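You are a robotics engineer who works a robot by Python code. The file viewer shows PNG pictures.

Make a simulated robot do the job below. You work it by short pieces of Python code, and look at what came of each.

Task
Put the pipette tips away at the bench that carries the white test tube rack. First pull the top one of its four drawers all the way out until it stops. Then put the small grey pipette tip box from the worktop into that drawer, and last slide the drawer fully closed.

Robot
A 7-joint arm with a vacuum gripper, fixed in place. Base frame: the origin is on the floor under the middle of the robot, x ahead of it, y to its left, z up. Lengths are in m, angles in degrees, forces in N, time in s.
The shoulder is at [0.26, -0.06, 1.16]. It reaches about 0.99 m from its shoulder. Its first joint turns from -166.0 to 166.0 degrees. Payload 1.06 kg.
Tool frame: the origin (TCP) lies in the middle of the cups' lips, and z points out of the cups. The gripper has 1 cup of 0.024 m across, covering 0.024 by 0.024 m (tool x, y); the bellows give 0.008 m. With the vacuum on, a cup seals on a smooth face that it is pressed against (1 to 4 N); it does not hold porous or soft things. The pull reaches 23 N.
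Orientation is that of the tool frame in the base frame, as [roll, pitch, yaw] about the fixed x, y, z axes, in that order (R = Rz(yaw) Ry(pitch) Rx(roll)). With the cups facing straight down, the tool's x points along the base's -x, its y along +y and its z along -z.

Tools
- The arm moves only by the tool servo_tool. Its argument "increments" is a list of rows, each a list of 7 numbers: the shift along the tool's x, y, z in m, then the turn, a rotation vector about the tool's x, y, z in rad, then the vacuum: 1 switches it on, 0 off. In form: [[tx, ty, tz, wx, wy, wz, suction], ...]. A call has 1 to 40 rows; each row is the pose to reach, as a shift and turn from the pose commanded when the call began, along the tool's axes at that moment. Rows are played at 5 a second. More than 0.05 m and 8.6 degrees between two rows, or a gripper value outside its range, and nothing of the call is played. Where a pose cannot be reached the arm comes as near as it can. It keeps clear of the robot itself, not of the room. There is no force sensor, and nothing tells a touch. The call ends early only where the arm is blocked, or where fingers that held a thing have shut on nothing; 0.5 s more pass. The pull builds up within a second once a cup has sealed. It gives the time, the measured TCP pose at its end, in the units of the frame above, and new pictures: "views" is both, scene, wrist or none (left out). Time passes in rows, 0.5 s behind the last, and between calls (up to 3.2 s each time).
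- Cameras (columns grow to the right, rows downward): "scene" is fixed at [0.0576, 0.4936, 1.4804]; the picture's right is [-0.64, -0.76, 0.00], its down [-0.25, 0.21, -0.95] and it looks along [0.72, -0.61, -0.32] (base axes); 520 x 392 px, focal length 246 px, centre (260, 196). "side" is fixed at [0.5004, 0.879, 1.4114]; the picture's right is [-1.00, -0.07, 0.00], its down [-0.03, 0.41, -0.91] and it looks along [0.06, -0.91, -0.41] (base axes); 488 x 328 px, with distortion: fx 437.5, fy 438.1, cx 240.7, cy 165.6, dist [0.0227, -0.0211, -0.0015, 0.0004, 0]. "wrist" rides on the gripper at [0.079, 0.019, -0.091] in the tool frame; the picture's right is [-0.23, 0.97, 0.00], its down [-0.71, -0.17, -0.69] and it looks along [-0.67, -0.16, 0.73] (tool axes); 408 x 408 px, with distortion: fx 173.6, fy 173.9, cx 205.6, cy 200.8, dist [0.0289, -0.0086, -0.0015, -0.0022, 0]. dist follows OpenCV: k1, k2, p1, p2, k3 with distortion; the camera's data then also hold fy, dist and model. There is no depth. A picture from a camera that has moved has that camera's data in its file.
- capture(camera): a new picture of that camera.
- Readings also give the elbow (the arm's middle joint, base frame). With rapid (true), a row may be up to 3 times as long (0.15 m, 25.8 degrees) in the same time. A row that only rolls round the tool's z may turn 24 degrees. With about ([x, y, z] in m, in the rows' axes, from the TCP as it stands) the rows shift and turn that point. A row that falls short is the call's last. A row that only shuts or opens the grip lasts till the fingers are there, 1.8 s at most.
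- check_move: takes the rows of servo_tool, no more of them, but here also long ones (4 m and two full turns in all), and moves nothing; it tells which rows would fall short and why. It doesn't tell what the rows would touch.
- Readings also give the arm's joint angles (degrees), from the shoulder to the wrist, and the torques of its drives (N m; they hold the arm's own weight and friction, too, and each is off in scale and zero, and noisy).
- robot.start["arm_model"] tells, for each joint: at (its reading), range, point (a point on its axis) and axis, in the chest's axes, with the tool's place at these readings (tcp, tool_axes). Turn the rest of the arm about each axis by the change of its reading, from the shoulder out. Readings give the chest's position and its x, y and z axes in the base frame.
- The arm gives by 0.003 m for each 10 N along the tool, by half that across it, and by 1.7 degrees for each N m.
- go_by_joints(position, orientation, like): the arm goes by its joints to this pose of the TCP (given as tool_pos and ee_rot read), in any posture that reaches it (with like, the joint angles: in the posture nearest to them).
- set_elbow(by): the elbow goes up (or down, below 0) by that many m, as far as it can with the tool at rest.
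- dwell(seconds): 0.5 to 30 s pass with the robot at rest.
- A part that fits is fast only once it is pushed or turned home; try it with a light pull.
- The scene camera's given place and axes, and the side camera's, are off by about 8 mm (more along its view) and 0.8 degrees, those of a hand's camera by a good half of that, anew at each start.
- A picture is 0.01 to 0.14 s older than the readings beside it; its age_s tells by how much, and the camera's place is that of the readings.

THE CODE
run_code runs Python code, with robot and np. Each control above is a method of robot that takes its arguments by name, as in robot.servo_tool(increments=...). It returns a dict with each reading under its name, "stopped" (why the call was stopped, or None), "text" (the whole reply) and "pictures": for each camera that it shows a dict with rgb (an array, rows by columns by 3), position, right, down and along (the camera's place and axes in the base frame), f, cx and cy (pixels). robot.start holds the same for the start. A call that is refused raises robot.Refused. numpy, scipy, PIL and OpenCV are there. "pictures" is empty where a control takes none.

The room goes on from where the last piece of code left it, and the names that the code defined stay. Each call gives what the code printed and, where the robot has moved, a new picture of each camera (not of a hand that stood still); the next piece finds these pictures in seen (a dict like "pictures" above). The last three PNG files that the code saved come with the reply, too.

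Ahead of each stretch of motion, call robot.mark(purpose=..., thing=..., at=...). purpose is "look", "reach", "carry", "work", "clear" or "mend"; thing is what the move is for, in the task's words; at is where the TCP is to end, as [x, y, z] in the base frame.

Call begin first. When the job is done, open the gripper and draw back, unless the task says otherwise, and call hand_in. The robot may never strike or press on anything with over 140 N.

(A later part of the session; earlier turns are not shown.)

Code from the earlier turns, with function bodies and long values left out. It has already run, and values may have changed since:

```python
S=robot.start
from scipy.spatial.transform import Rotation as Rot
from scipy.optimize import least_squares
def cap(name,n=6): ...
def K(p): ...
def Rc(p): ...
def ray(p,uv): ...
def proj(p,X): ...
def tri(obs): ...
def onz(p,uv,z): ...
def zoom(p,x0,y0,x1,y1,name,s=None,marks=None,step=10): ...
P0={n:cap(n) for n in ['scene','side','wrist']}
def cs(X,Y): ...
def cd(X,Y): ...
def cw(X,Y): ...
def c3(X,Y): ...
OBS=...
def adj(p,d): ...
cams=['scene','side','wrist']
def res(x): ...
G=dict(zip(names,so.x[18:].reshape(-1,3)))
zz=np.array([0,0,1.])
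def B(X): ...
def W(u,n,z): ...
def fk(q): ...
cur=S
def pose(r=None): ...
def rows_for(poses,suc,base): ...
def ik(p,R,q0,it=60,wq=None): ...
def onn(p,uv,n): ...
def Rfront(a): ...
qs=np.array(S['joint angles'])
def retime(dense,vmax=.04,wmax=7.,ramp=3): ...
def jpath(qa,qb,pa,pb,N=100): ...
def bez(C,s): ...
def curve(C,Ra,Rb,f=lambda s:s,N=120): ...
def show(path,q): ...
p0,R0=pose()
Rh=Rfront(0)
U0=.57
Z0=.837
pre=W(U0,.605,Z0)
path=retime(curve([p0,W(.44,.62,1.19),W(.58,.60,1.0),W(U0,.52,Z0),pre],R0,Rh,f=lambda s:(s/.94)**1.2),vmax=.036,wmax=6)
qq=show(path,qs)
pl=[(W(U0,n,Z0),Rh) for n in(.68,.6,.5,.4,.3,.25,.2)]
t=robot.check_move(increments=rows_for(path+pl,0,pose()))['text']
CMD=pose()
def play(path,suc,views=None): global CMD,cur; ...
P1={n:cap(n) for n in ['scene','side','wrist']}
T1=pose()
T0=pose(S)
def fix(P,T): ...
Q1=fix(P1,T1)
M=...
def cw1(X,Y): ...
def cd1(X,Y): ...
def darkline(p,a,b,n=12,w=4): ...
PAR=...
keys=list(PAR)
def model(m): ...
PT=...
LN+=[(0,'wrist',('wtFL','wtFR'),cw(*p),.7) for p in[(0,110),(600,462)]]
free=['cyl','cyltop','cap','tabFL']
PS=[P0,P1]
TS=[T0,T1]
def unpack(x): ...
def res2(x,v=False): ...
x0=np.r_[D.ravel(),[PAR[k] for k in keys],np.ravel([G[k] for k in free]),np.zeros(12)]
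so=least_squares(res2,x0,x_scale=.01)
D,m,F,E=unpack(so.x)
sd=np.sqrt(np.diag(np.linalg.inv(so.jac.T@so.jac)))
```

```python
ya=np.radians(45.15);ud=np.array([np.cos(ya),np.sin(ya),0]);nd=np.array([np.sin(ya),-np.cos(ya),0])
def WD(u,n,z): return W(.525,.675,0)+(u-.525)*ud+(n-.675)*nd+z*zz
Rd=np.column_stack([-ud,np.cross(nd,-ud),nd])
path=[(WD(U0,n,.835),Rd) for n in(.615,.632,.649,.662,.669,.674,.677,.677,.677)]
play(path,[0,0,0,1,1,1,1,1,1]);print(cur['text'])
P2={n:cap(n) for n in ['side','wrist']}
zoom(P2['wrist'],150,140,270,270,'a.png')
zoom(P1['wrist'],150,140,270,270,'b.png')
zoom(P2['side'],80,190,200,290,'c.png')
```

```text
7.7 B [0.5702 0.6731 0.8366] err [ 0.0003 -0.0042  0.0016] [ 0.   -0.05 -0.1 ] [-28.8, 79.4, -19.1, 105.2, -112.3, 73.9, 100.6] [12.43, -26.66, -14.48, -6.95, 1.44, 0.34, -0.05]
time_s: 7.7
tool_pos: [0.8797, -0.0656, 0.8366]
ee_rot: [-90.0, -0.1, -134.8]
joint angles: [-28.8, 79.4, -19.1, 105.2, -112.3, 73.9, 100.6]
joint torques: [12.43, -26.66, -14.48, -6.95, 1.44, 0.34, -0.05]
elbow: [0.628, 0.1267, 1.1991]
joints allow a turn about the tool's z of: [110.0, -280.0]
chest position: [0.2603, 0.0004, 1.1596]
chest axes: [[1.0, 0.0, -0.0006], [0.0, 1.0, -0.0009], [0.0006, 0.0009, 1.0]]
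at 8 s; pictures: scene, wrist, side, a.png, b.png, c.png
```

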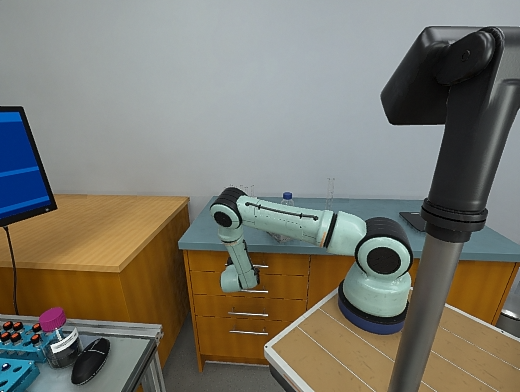

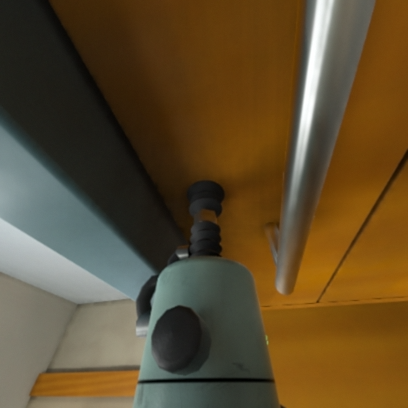

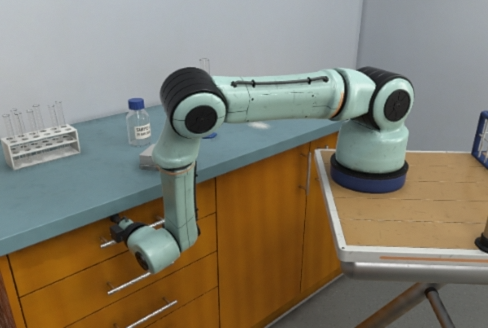

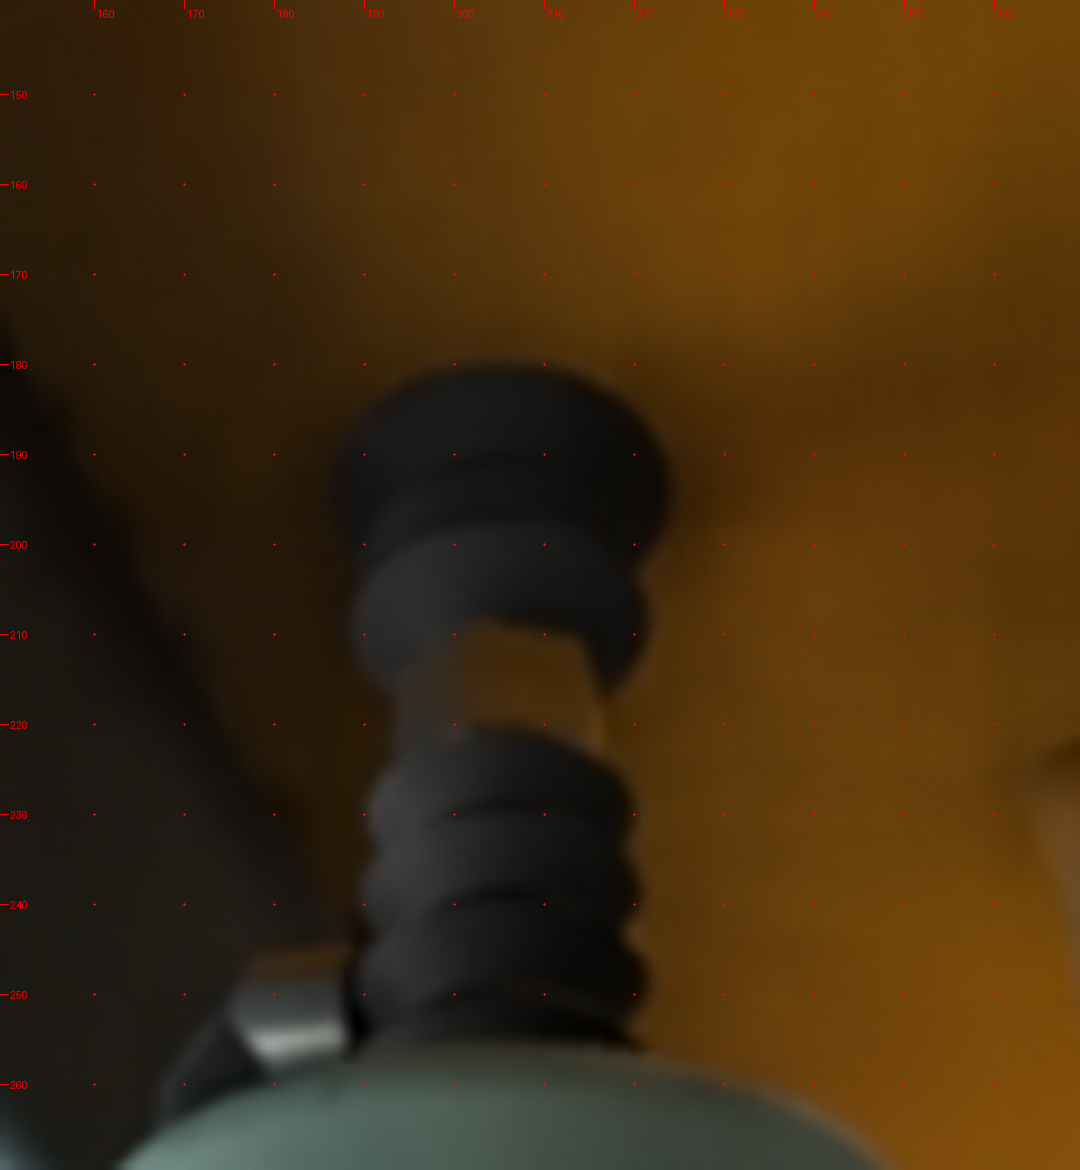

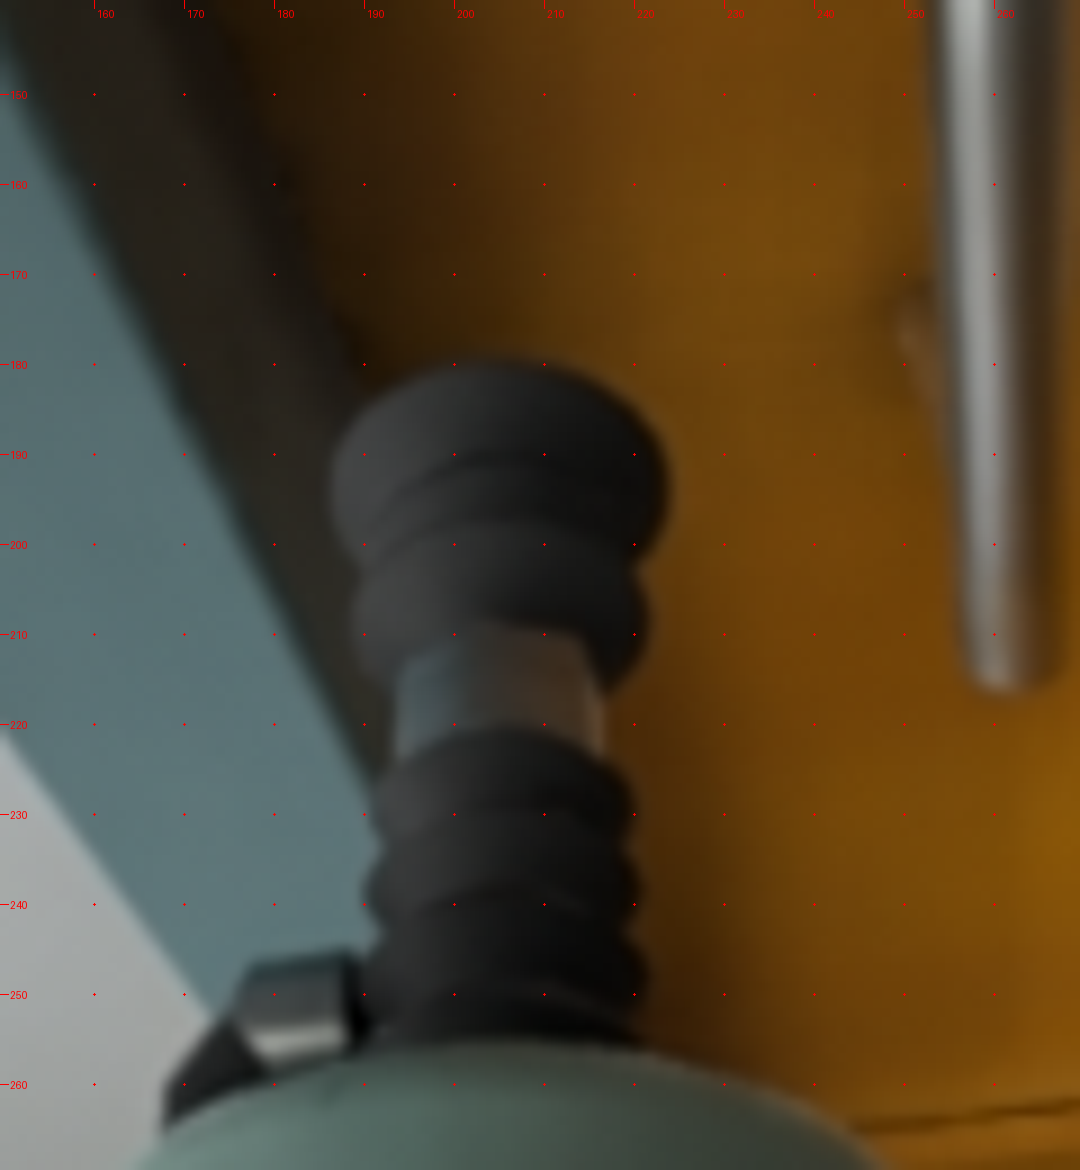

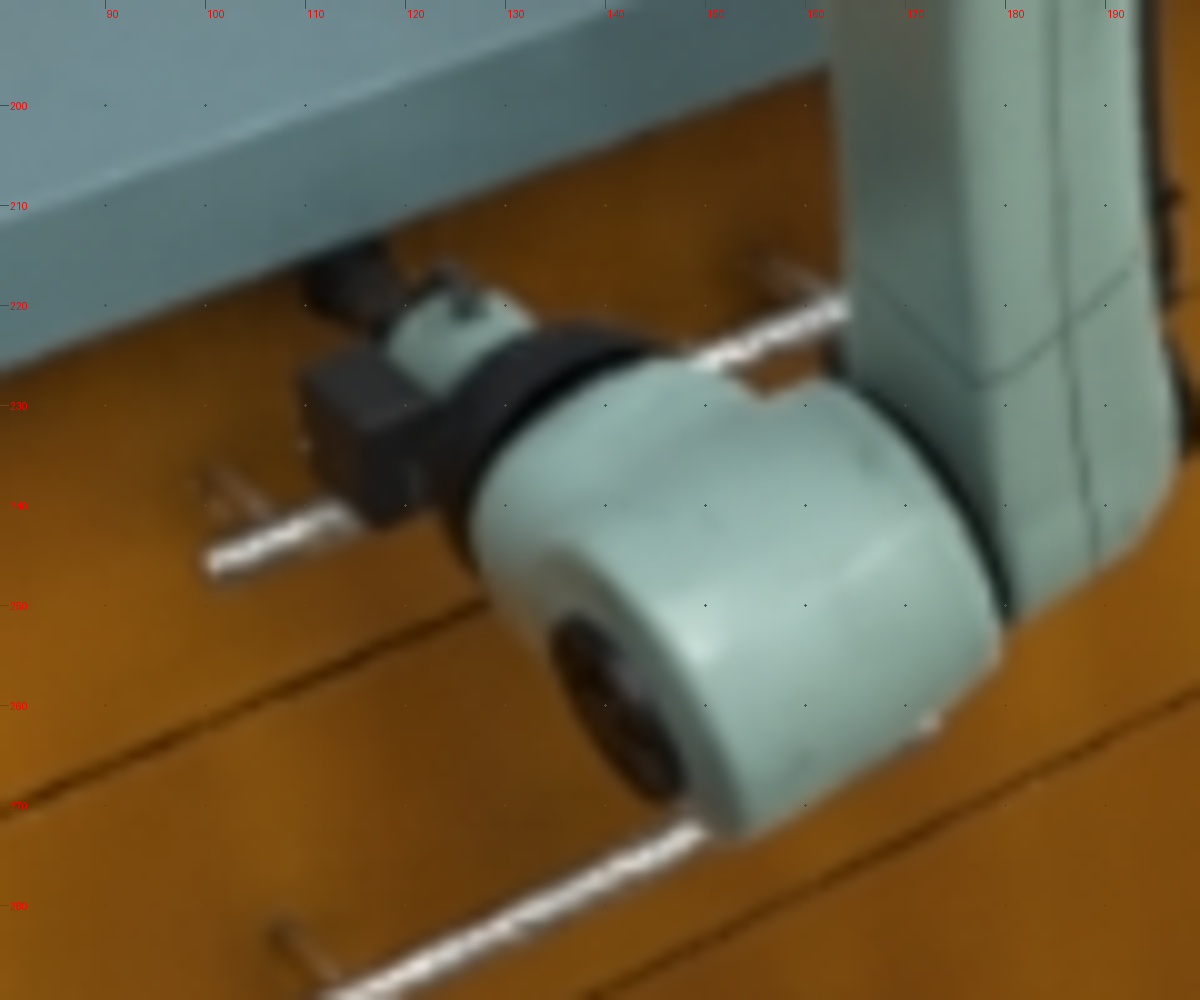

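```python
T2=pose();R2=cur
def line(a,b,v,ramp=3,R=None):
    R=Rd if R is None else R
    return retime([(a+(b-a)*s,R) for s in np.linspace(0,1,20)],vmax=v,ramp=ramp)
robot.mark(purpose='work',thing='top drawer',at=WD(U0,.43,.835).tolist())
path=line(CMD[0],WD(U0,.43,.835),.016,ramp=5);print(len(path))
play(path,1);print(cur['text'])
P3={n:cap(n) for n in cams};T3=pose();R3=cur
zoom(P3['scene'],120,180,350,370,'a.png')
zoom(P3['side'],0,130,360,328,'b.png',s=4)
```

```text
21
12.4 B [0.5728 0.4296 0.837 ] err [ 0.0015 -0.0006  0.002 ] [ 0.1  -0.05  0.  ] [-46.8, 76.3, -1.9, 116.9, -89.3, 88.0, 103.3] [8.43, -22.14, -8.68, -0.14, 1.72, 0.69, -0.09]
time_s: 12.4
tool_pos: [0.708, 0.107, 0.837]
ee_rot: [-89.9, 0.0, -134.8]
joint angles: [-46.8, 76.3, -1.9, 116.9, -89.3, 88.0, 103.3]
joint torques: [8.43, -22.14, -8.68, -0.14, 1.72, 0.69, -0.09]
elbow: [0.5395, 0.2369, 1.2207]
joints allow a turn about the tool's z of: [70.0, -270.0]
chest position: [0.2607, 0.0005, 1.1595]
chest axes: [[1.0, 0.0, -0.0009], [0.0, 1.0, -0.0011], [0.0009, 0.0011, 1.0]]
at 12 s; pictures: scene, wrist, side, a.png, b.png
```

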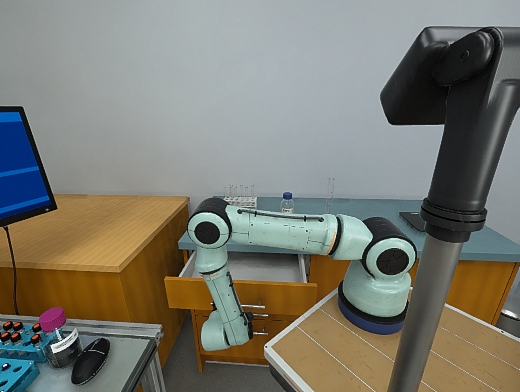

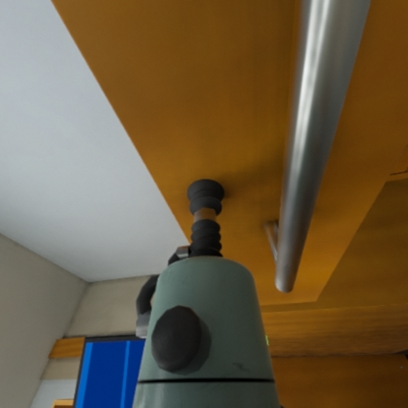

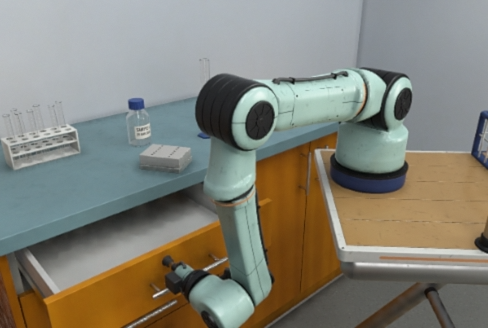

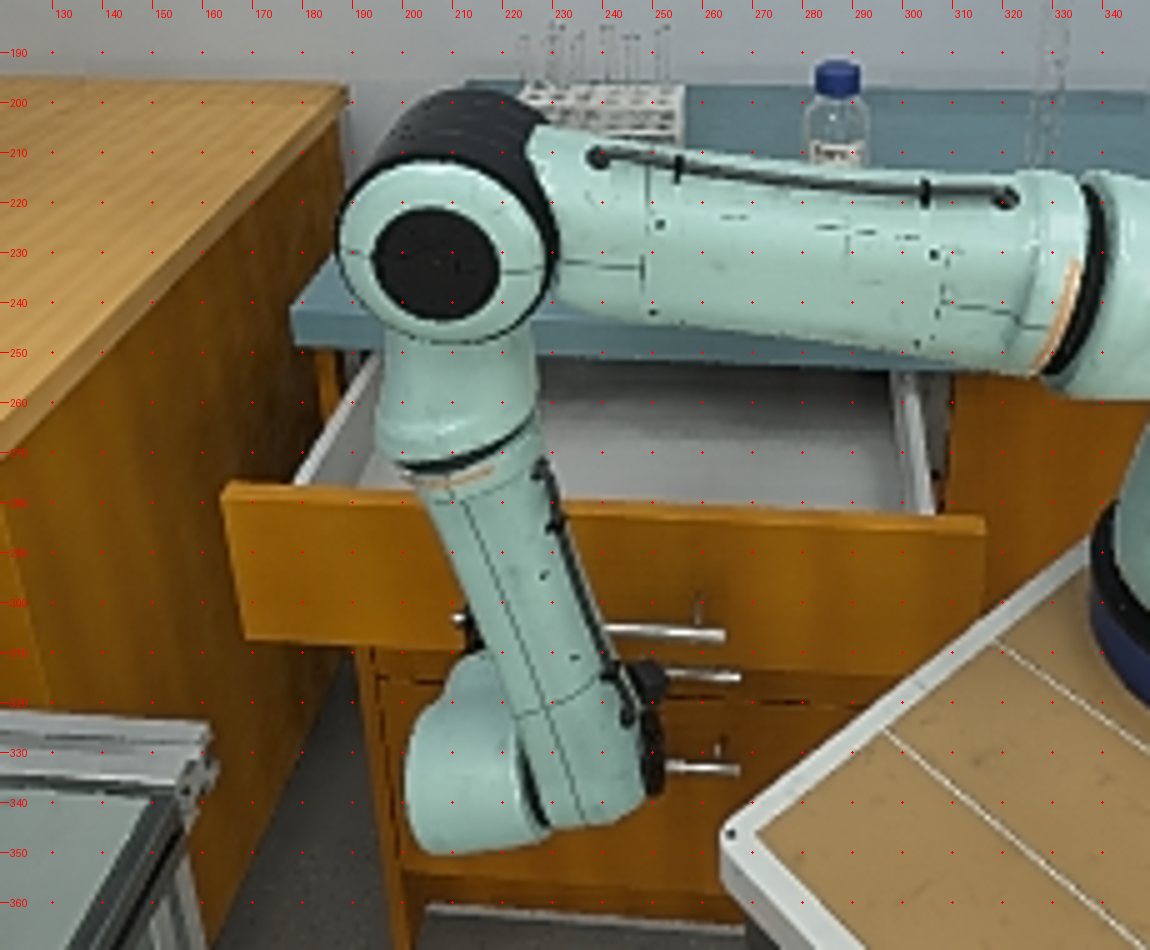

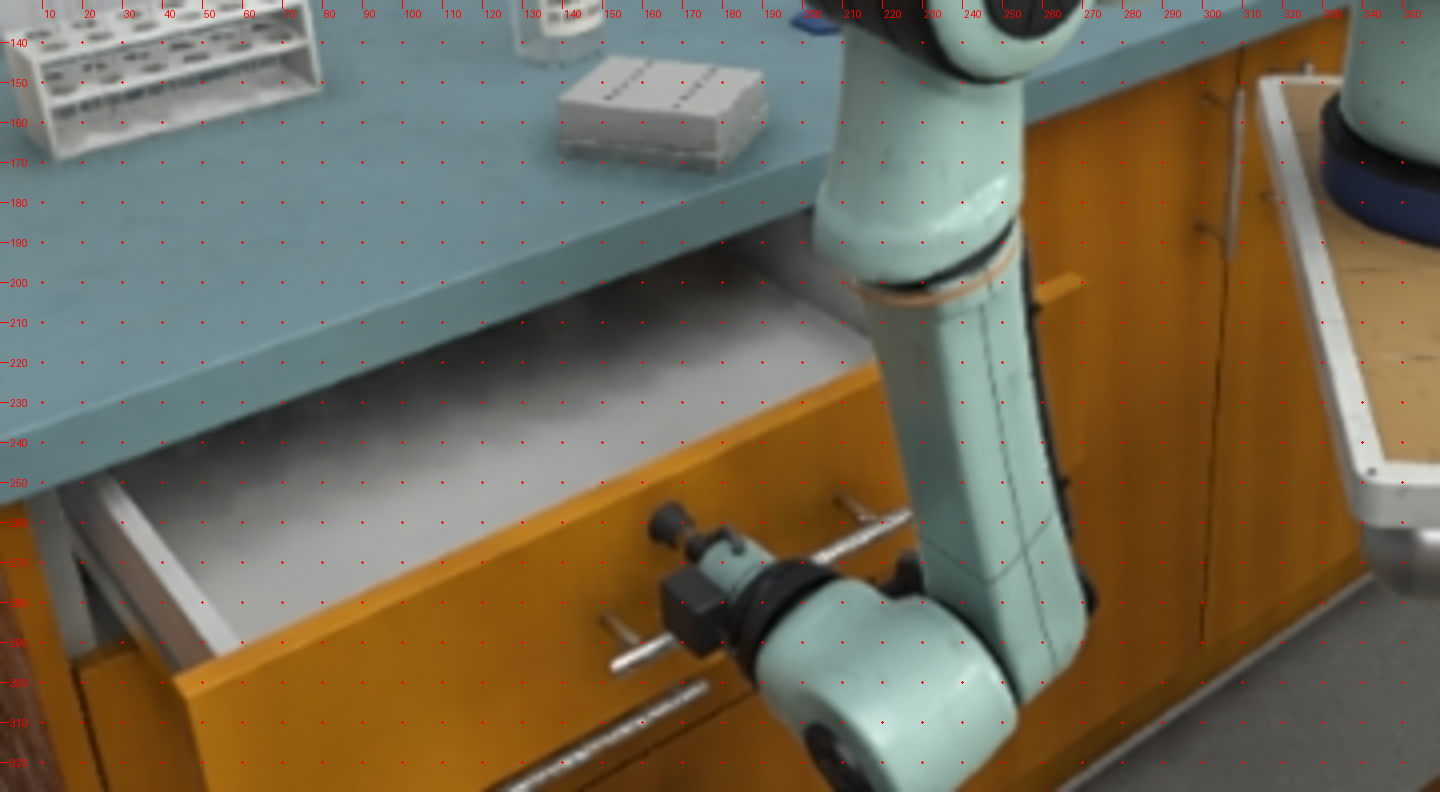

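```python
robot.mark(purpose='work',thing='top drawer',at=WD(U0,.30,.835).tolist())
n=.43
while n>.26:
    path=[(WD(U0+.0005,n-.009*k,.835),Rd) for k in range(1,6)];n-=.045
    play(path,1)
    if cur['stopped'] or cur['joint torques'][0]<5.5: break
P4={n_:cap(n_) for n_ in cams};T4=pose();R4=cur
zoom(P4['scene'],120,200,350,392,'a.png')
zoom(P4['side'],0,130,360,328,'b.png',s=4)
```

```text
13.8 B [0.5729 0.3841 0.8384] err [ 0.0008 -0.0012  0.0034] [ 0.1  -0.05  0.  ] [-50.3, 76.4, 1.5, 116.5, -84.3, 90.3, 103.0] [8.33, -20.94, -7.58, 0.39, 0.92, 0.12, -0.03]
15.1 B [0.5722 0.3397 0.8357] err [-0.0002 -0.0006  0.0007] [ 0.1  -0.05  0.  ] [-53.8, 76.5, 4.7, 115.2, -79.5, 92.5, 102.4] [8.01, -20.87, -7.22, 0.28, 0.79, 0.17, -0.11]
16.5 B [0.5728 0.2941 0.8369] err [ 0.0002 -0.0011  0.0019] [ 0.1  -0.05  0.  ] [-57.3, 76.8, 7.7, 113.2, -75.0, 94.9, 101.6] [8.74, -20.38, -6.9, 1.58, 1.07, -0.14, 0.0]
17.9 B [0.5737 0.2483 0.8374] err [ 0.0009 -0.0019  0.0024] [ 0.1  -0.15  0.  ] [-60.3, 77.4, 11.1, 110.5, -71.0, 98.0, 100.8] [7.99, -19.7, -5.62, 2.41, 1.52, -0.17, -0.01]
at 18 s; pictures: scene, wrist, side, a.png, b.png
```

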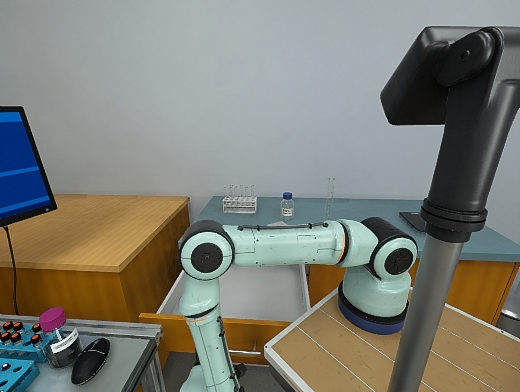

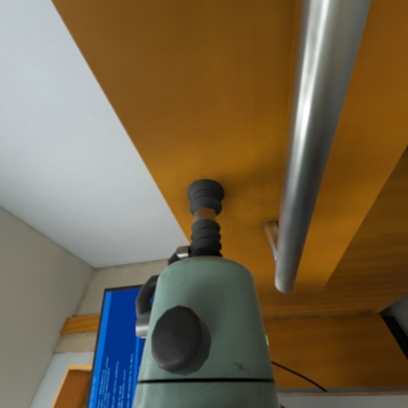

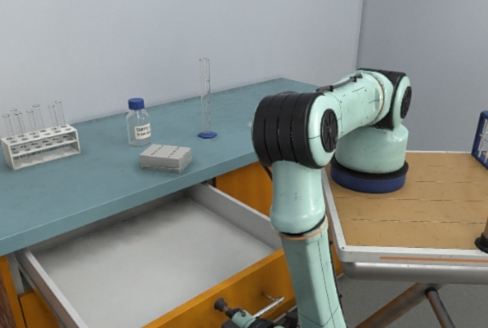

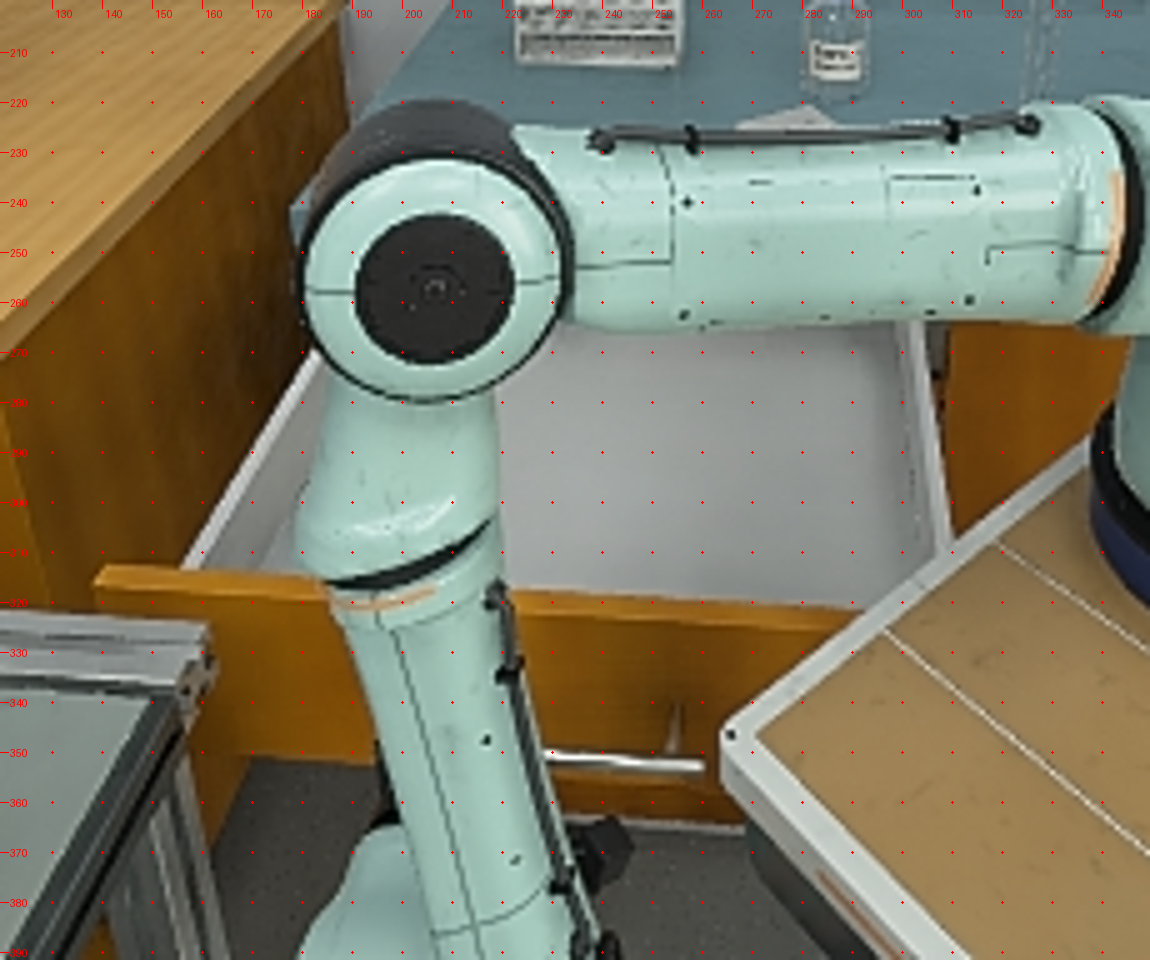

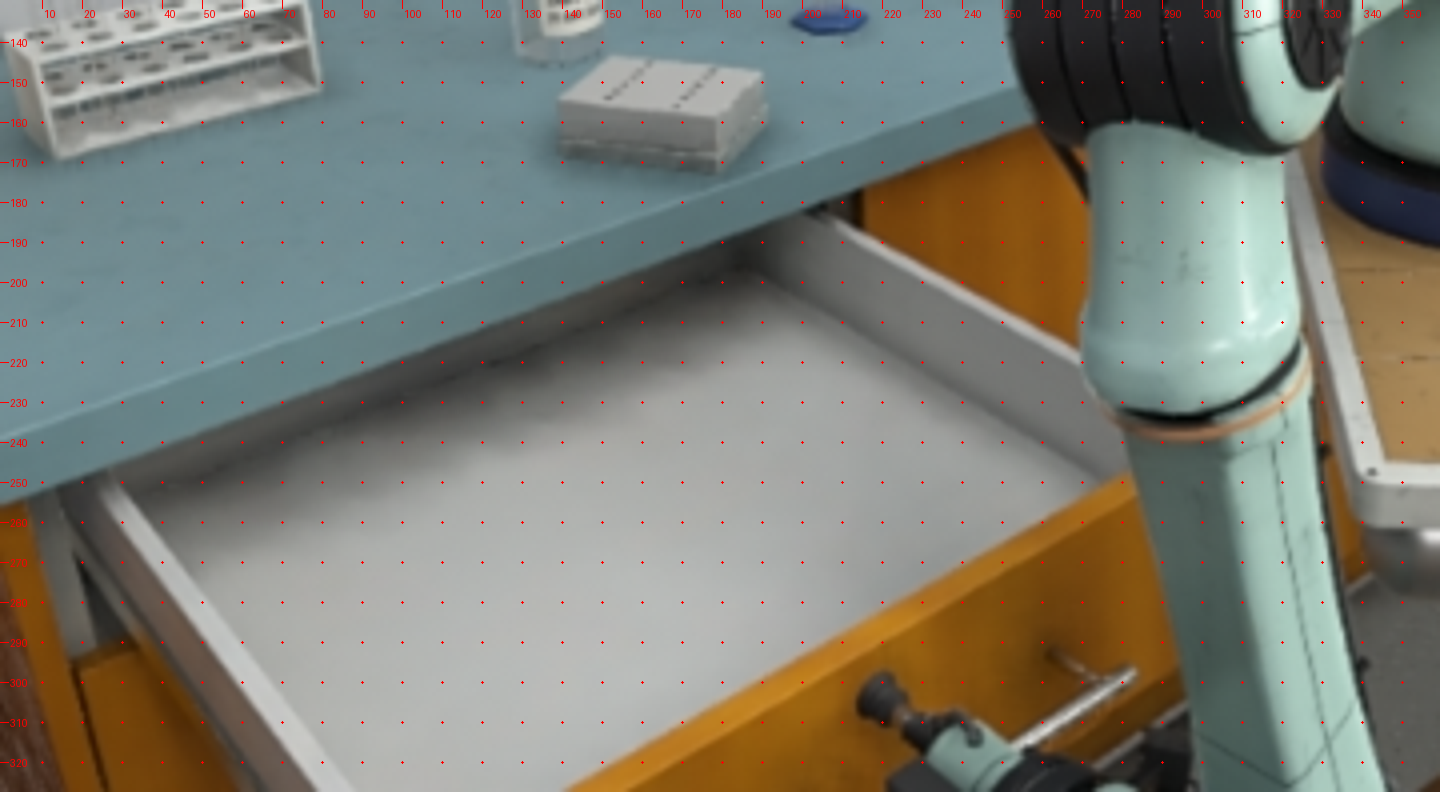

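```python
def BD(X): v=X-W(.525,.675,0); return np.array([.525+v@ud,.675+v@nd,X[2]])
def onu(p,uv,u):
    o,v=ray(p,uv);return o+v*(u-BD(o)[0])/(v@ud)
def onnd(p,uv,n):
    o,v=ray(p,uv);return o+v*(n-BD(o)[1])/(v@nd)
Q4=fix(P4,T4);Q0=fix(P0,T0);Q3=fix(P3,T3)
c4s=lambda X,Y:np.array([120+X/5-.5,200+Y/5-.5]);c4d=lambda X,Y:np.array([X/4-.5,130+Y/4-.5])
for z in (.82,.83,.84,.85):
    print(z,'right wall top inner: side',BD(onz(Q4['side'],c4d(1000,327),z)),'scene',BD(onz(Q4['scene'],c4s(924,450),z)),'left inner side',BD(onz(Q4['side'],c4d(355,790),z)),'scene',BD(onz(Q4['scene'],c4s(196,568),z)))
for u in (.275,.285,.295):
    print('floor',BD(onu(Q4['side'],c4d(748,270),u)),BD(onu(Q4['side'],c4d(1095,478),u)))
print('front corner',BD(onz(Q4['scene'],c4s(95,582),.866)))
print('cart leg',BD(onz(Q0['wrist'],(335.5,31.5),0)),BD(onz(Q0['wrist'],(331,35),0)))
for z in (.9,.92,.94,.96):print('cart top',BD(onz(Q4['scene'],c4s(208,623),z)))
```

```text
0.82 right wall top inner: side [0.2735 0.4822 0.82  ] scene [0.2828 0.4627 0.82  ] left inner side [0.7758 0.3735 0.82  ] scene [0.7887 0.3107 0.82  ]
0.83 right wall top inner: side [0.2853 0.4696 0.83  ] scene [0.2844 0.451  0.83  ] left inner side [0.7791 0.3627 0.83  ] scene [0.7826 0.3013 0.83  ]
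0.84 right wall top inner: side [0.2971 0.457  0.84  ] scene [0.2859 0.4393 0.84  ] left inner side [0.7825 0.352  0.84  ] scene [0.7765 0.2919 0.84  ]
0.85 right wall top inner: side [0.3089 0.4444 0.85  ] scene [0.2875 0.4276 0.85  ] left inner side [0.7858 0.3412 0.85  ] scene [0.7704 0.2825 0.85  ]
floor [0.275  0.7777 0.7463] [0.275  0.3889 0.7474]
floor [0.285  0.7628 0.7559] [0.285  0.3796 0.7569]
floor [0.295  0.7479 0.7654] [0.295  0.3702 0.7665]
front corner [0.819 0.252 0.866]
cart leg [0.7268 0.1433 0.    ] [0.7189 0.1635 0.    ]
cart top [0.7143 0.1975 0.9   ]
cart top [0.703 0.18  0.92 ]
cart top [0.6917 0.1625 0.94  ]
cart top [0.6804 0.145  0.96  ]
at 18 s; pictures: none, as the robot has not moved
```

```python
print(robot.check_move(increments=rows_for([(WD(U0,.19,.835),Rd)],1,CMD))['text'])
robot.mark(purpose='work',thing='top drawer',at=WD(U0,.22,.835).tolist())
while n>.195:
    path=[(WD(U0+.0005,n-.005*k,.835),Rd) for k in range(1,5)];n-=.02
    play(path,1)
    if cur['stopped'] or cur['joint torques'][0]<5.5: break
P5={n_:cap(n_) for n_ in cams};T5=pose();R5=cur
zoom(P5['scene'],120,200,350,392,'a.png')
zoom(P5['side'],0,130,360,328,'b.png',s=4)
```

```text
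every row is in reach
19.1 B [0.5747 0.23   0.837 ] err [ 0.0017 -0.0003  0.002 ] [ 0.1  -0.05  0.  ] [-64.4, 77.4, 9.6, 108.9, -67.7, 96.5, 99.2] [8.49, -19.92, -6.0, 1.76, 0.96, -0.2, -0.01]
20.1 B [0.5729 0.2092 0.8374] err [-0.0002 -0.0011  0.0024] [ 0.1  -0.15  0.  ] [-65.9, 77.7, 10.7, 107.3, -66.0, 97.8, 98.6] [8.61, -18.75, -5.75, 2.44, 1.79, -0.09, 0.0]
21.2 B [0.5727 0.1985 0.8378] err [-0.0004  0.0083  0.0028] [ 0.2   0.05 -0.1 ] [-66.9, 77.9, 11.2, 106.1, -64.9, 98.6, 98.0] [-0.29, -22.94, 1.35, -0.85, -0.04, 0.65, -0.05]
at 21 s; pictures: scene, wrist, side, a.png, b.png
```

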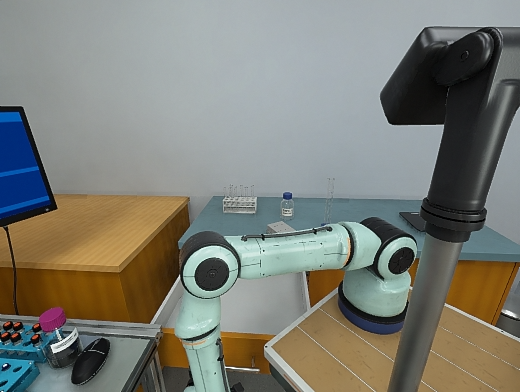

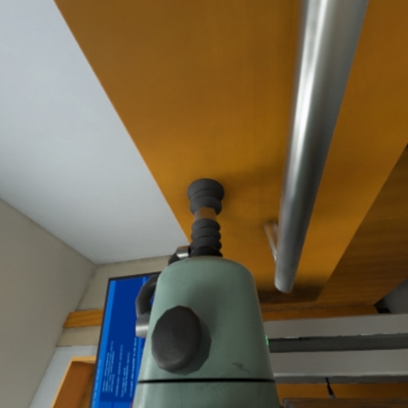

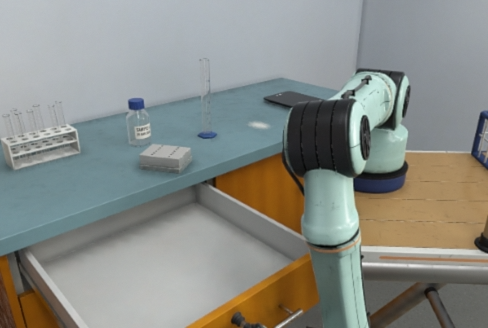

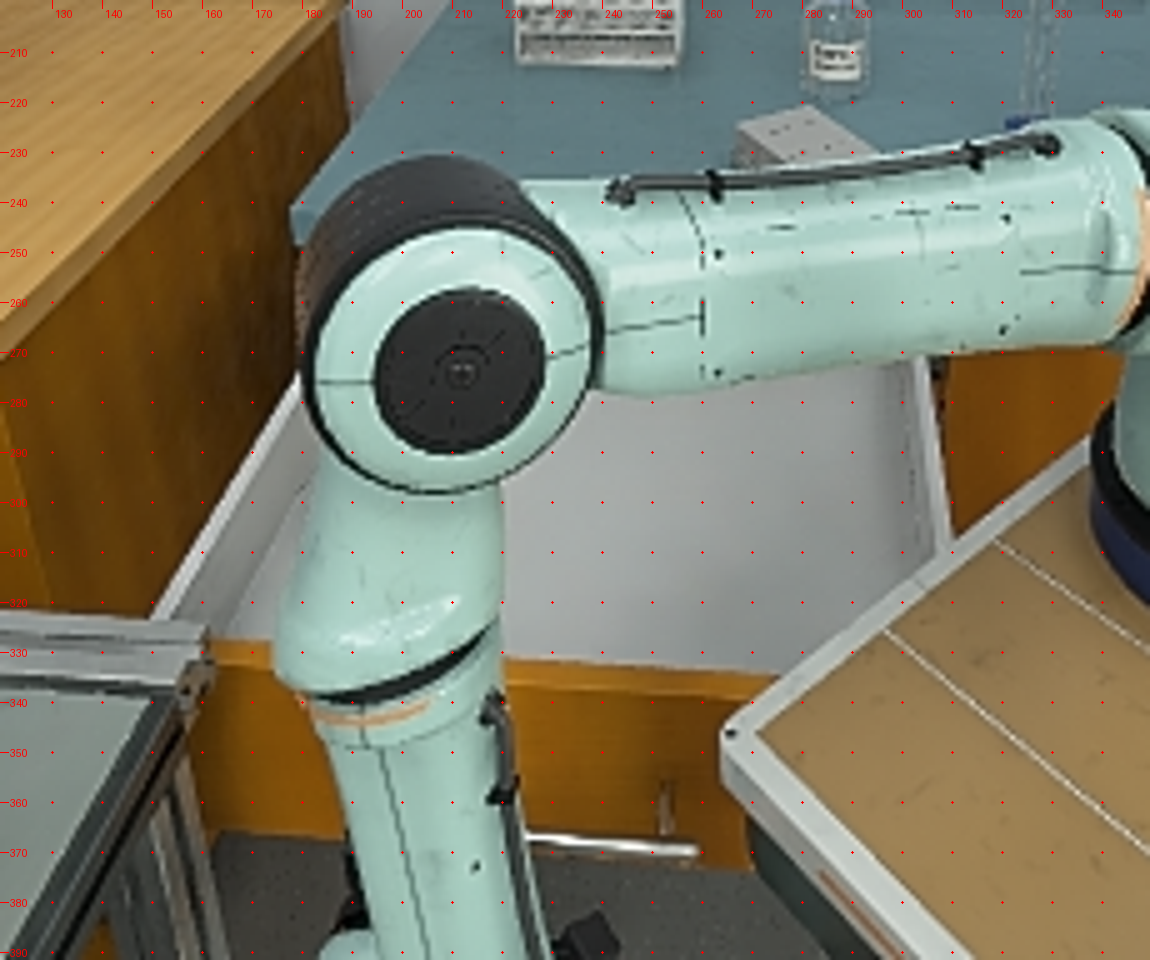

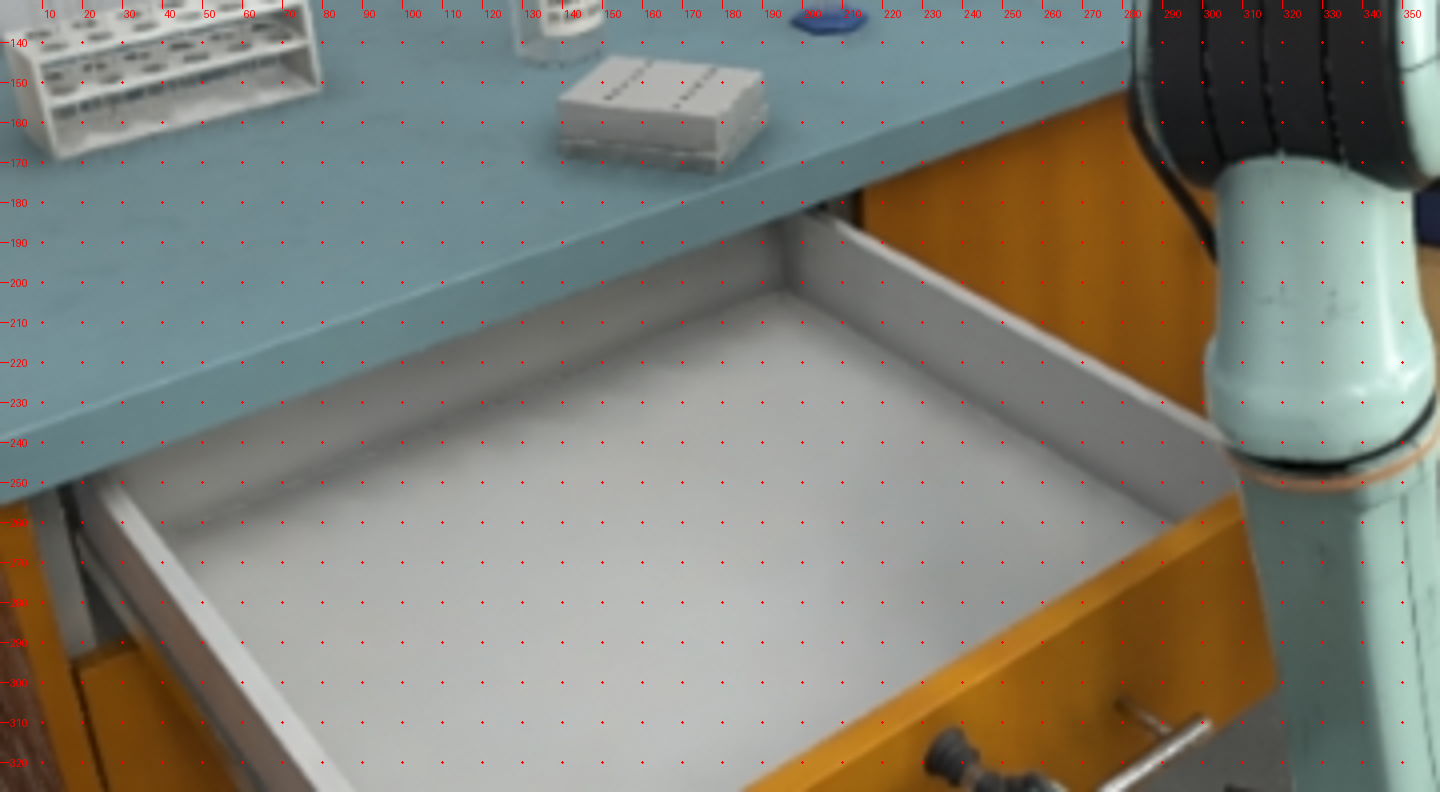

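```python
Q5=fix(P5,T5)
zoom(P5['wrist'],230,250,408,408,'a.png')
print(BD(Q5['wrist']['position']))
for uv in [(270,321),(400,313.5),(280,383),(400,377),(275,345)]:
    print(uv,[BD(onu(Q5['wrist'],uv,u)).round(3) for u in(.69,.705,.72)])
print(R5['text'])
```

```text
[0.4977 0.1099 0.8169]
(270, 321) [array([0.69 , 0.15 , 0.805]), array([0.705, 0.153, 0.804]), array([0.72 , 0.156, 0.803])]
(400, 313.5) [array([0.69 , 0.151, 0.705]), array([0.705, 0.154, 0.697]), array([0.72 , 0.157, 0.688])]
(280, 383) [array([0.69 , 0.112, 0.808]), array([0.705, 0.113, 0.807]), array([0.72 , 0.113, 0.806])]
(400, 377) [array([0.69 , 0.115, 0.73 ]), array([0.705, 0.115, 0.723]), array([0.72 , 0.116, 0.716])]
(275, 345) [array([0.69 , 0.134, 0.805]), array([0.705, 0.136, 0.804]), array([0.72 , 0.137, 0.803])]
time_s: 21.2
tool_pos: [0.5432, 0.269, 0.8378]
ee_rot: [-89.8, -0.1, -134.9]
joint angles: [-66.9, 77.9, 11.2, 106.1, -64.9, 98.6, 98.0]
joint torques: [-0.29, -22.94, 1.35, -0.85, -0.04, 0.65, -0.05]
elbow: [0.4141, 0.3229, 1.2111]
joints allow a turn about the tool's z of: [110.0, -270.0]
chest position: [0.2616, 0.0008, 1.1585]
chest axes: [[1.0, -0.0004, -0.0011], [0.0004, 1.0, -0.0007], [0.0011, 0.0007, 1.0]]
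at 21 s; pictures: a.png
```

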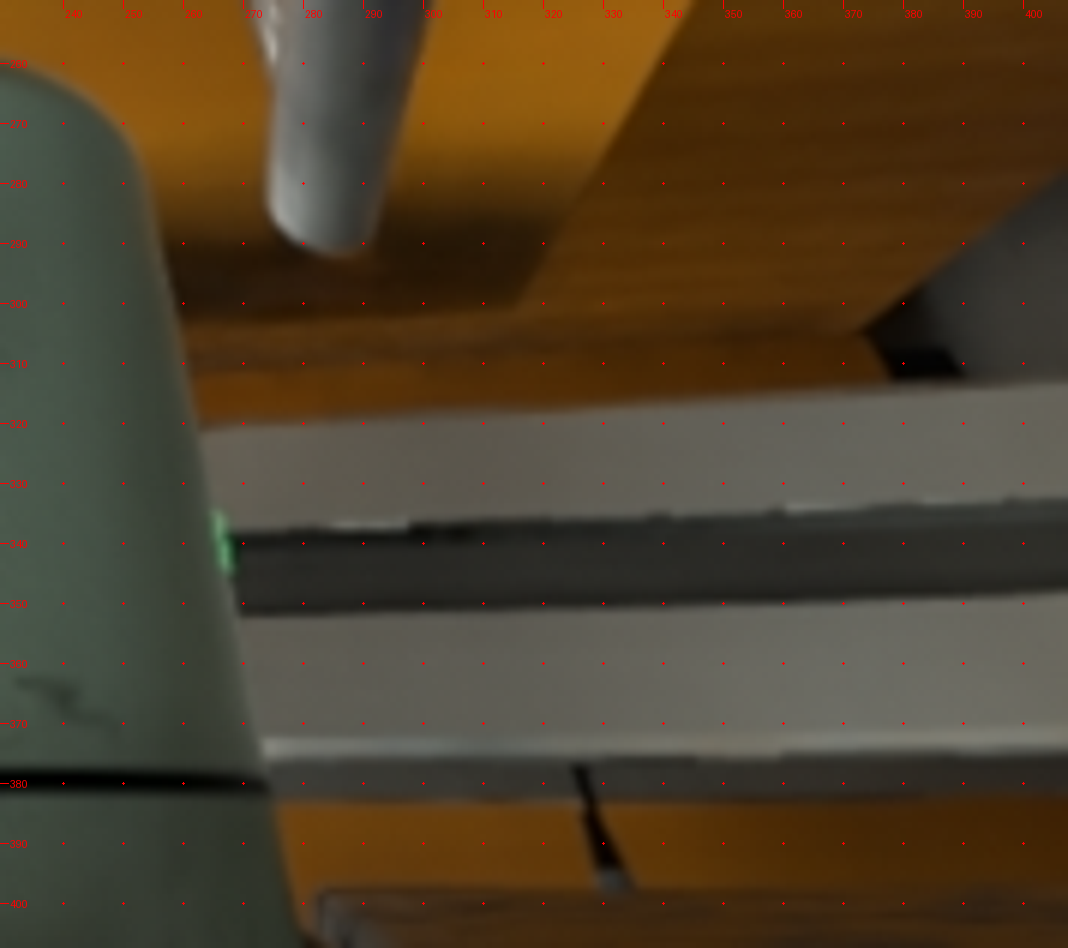

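```python
Rbox=np.diag([-1.,1,-1])
bx=W(m['bu'],m['bn'],m['bz']);print(bx)
a=WD(U0+.0005,.186,.836)
above=bx+[0,0,.04]
path=retime(curve([a,WD(U0,.165,.94),WD(U0,.25,1.04),WD(.43,.66,1.07),bx+[0,0,.12],above],Rd,Rbox,f=lambda s:(s-.06)/.8),vmax=.036,wmax=6.5)
rel=[(WD(U0+.0005,.194,.835),Rd)]*3+[(a,Rd)]
qq=show(path,np.array(cur['joint angles']))
print(len(path),robot.check_move(increments=rows_for(rel+path,0,CMD))['text'])
```

```text
[ 0.7763 -0.2377  0.9512]
[0.573 0.185 0.845] z [-0.01  1.    0.  ] cam [0.48 0.08 0.82] w5 [ 0.51 -0.01  0.85] el [0.52 0.06 1.21] [-68.  77.  12. 106. -64.  99.  97.] 0.0
[0.573 0.184 0.862] z [-0.01  1.    0.  ] cam [0.48 0.08 0.84] w5 [ 0.51 -0.01  0.87] el [0.51 0.07 1.23] [-68.  75.  12. 108. -64. 100.  97.] 0.0
[0.572 0.187 0.883] z [-0.03  1.   -0.06] cam [0.49 0.08 0.87] w5 [ 0.51 -0.01  0.9 ] el [0.51 0.08 1.26] [-66.  71.  13. 111. -63.  98.  98.] 0.0
[0.569 0.198 0.908] z [-0.06  0.99 -0.16] cam [0.49 0.09 0.9 ] w5 [ 0.51 -0.    0.95] el [0.51 0.1  1.3 ] [-63.  65.  15. 115. -62.  93.  99.] 0.0
[0.565 0.216 0.932] z [-0.09  0.96 -0.25] cam [0.49 0.1  0.93] w5 [0.52 0.02 0.99] el [0.5  0.12 1.34] [-60.  59.  16. 120. -62.  89. 100.] 0.0
[0.558 0.242 0.953] z [-0.12  0.93 -0.34] cam [0.49 0.13 0.96] w5 [0.51 0.05 1.02] el [0.48 0.15 1.38] [-56.  53.  17. 124. -63.  83. 100.] 0.0
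[0.55  0.271 0.971] z [-0.14  0.89 -0.43] cam [0.48 0.15 0.98] w5 [0.51 0.08 1.06] el [0.47 0.18 1.41] [-52.  48.  17. 129. -64.  78. 100.] 0.0
[0.541 0.302 0.986] z [-0.15  0.85 -0.5 ] cam [0.47 0.18 1.01] w5 [0.5  0.12 1.08] el [0.45 0.21 1.44] [-47.  43.  17. 133. -66.  73.  99.] 0.0
[0.531 0.333 0.998] z [-0.16  0.81 -0.56] cam [0.47 0.22 1.02] w5 [0.5  0.16 1.11] el [0.43 0.23 1.46] [-42.  38.  16. 136. -68.  68.  98.] 0.0
[0.521 0.364 1.009] z [-0.17  0.77 -0.62] cam [0.46 0.25 1.04] w5 [0.49 0.19 1.13] el [0.4  0.25 1.48] [-38.  34.  15. 139. -71.  62.  96.] 0.0
[0.51  0.397 1.018] z [-0.17  0.72 -0.67] cam [0.45 0.28 1.06] w5 [0.48 0.23 1.14] el [0.38 0.27 1.5 ] [-33.  31.  14. 141. -73.  57.  93.] 0.0
[0.499 0.429 1.026] z [-0.17  0.67 -0.72] cam [0.44 0.31 1.07] w5 [0.47 0.27 1.16] el [0.36 0.29 1.51] [-28.  28.  12. 142. -75.  52.  90.] 0.0
[0.487 0.461 1.033] z [-0.16  0.62 -0.77] cam [0.43 0.35 1.08] w5 [0.46 0.31 1.17] el [0.34 0.3  1.52] [-23.  25.  10. 142. -76.  46.  86.] 0.0
[0.475 0.494 1.038] z [-0.16  0.57 -0.81] cam [0.42 0.38 1.09] w5 [0.45 0.34 1.18] el [0.32 0.31 1.52] [-17.  23.   9. 141. -75.  41.  81.] 0.0
[0.463 0.526 1.043] z [-0.15  0.51 -0.85] cam [0.41 0.42 1.1 ] w5 [0.45 0.38 1.19] el [0.3  0.33 1.53] [-12.  22.   7. 140. -73.  36.  74.] 0.0
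[0.451 0.558 1.046] z [-0.14  0.44 -0.89] cam [0.4  0.45 1.11] w5 [0.44 0.42 1.2 ] el [0.29 0.34 1.53] [ -7.  22.   7. 137. -68.  32.  65.] 0.0
[0.437 0.591 1.049] z [-0.12  0.37 -0.92] cam [0.39 0.49 1.12] w5 [0.44 0.46 1.21] el [0.28 0.36 1.53] [ -1.  22.   8. 134. -59.  30.  53.] 0.0
[0.424 0.623 1.049] z [-0.1   0.29 -0.95] cam [0.38 0.52 1.13] w5 [0.44 0.5  1.22] el [0.27 0.38 1.52] [  7.  24.  12. 129. -48.  30.  40.] 0.0
[0.41  0.655 1.047] z [-0.08  0.2  -0.98] cam [0.36 0.56 1.13] w5 [0.44 0.55 1.23] el [0.25 0.41 1.51] [ 16.  26.  17. 122. -37.  32.  27.] 0.0
[0.397 0.681 1.042] z [-0.04  0.11 -0.99] cam [0.35 0.59 1.14] w5 [0.44 0.6  1.23] el [0.24 0.44 1.5 ] [ 24.  30.  22. 116. -29.  36.  17.] 0.0
[0.387 0.7   1.034] z [-0.    0.01 -1.  ] cam [0.34 0.62 1.13] w5 [0.43 0.64 1.23] el [0.22 0.47 1.48] [ 30.  34.  26. 111. -23.  41.  10.] 0.0
[0.378 0.716 1.017] z [ 0. -0. -1.] cam [0.33 0.64 1.12] w5 [0.42 0.66 1.21] el [0.22 0.49 1.47] [ 31.  36.  26. 109. -24.  40.   8.] 0.0
[0.375 0.72  1.   ] z [ 0. -0. -1.] cam [0.33 0.64 1.1 ] w5 [0.42 0.67 1.2 ] el [0.22 0.5  1.46] [ 31.  38.  25. 109. -25.  39.   9.] 0.0
[0.375 0.72  0.991] z [ 0. -0. -1.] cam [0.33 0.64 1.09] w5 [0.42 0.67 1.19] el [0.22 0.5  1.46] [ 31.  39.  24. 109. -25.  38.   9.] 0.0
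24 every row is in reach
at 21 s; pictures: scene, wrist, side
```

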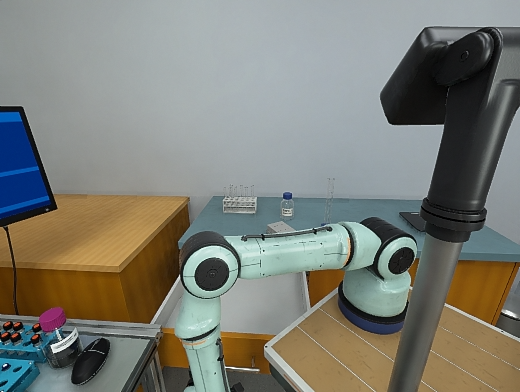

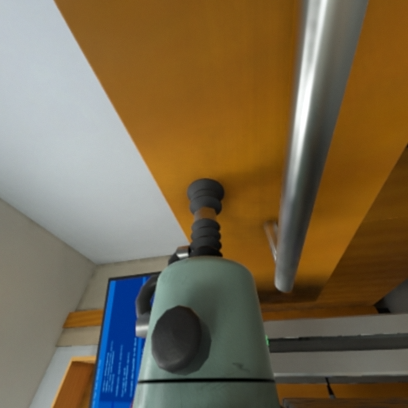

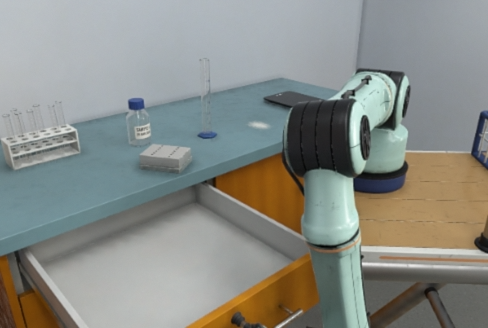

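```python
robot.mark(purpose='clear',thing='top drawer',at=a.tolist())
play([(WD(U0+.0005,.195,.835),Rd)]*4+[(WD(U0+.0005,.191,.835),Rd),(a,Rd)],0)
if abs(BD(pose()[0])[1]-.186)<.004 and not cur['stopped']:
    robot.mark(purpose='reach',thing='small grey pipette tip box',at=bx.tolist())
    play(path,0)
P6={n_:cap(n_) for n_ in cams};T6=pose();R6=cur;Q6=fix(P6,T6)
g=model(m);M=[g[k] for k in('bA','bB','bC','bD')]+[bx,T6[0]]
zoom(Q6['wrist'],100,50,320,270,'a.png',marks=proj(Q6['wrist'],M))
zoom(Q6['side'],120,100,220,190,'b.png',marks=proj(Q6['side'],M))
zoom(Q6['scene'],250,195,310,250,'c.png',marks=proj(Q6['scene'],M))
```

```text
22.7 B [0.5747 0.185  0.8367] err [ 0.0015 -0.0013  0.0007] [ 0.2   0.05 -0.2 ] [-68.9, 78.0, 10.7, 104.8, -63.2, 98.4, 96.9] [0.12, -23.88, 0.93, -0.89, -0.05, 0.6, 0.01]
28.0 B [0.377  0.7198 0.9912] err [ 0.002  -0.0002 -0.    ] [-0.1 -0.1 -0.2] [29.9, 38.4, 23.3, 109.2, -24.1, 37.1, 8.2] [0.36, -20.36, 2.54, -5.9, -0.46, -0.07, 0.02]
at 28 s; pictures: scene, wrist, side, a.png, b.png, c.png
```

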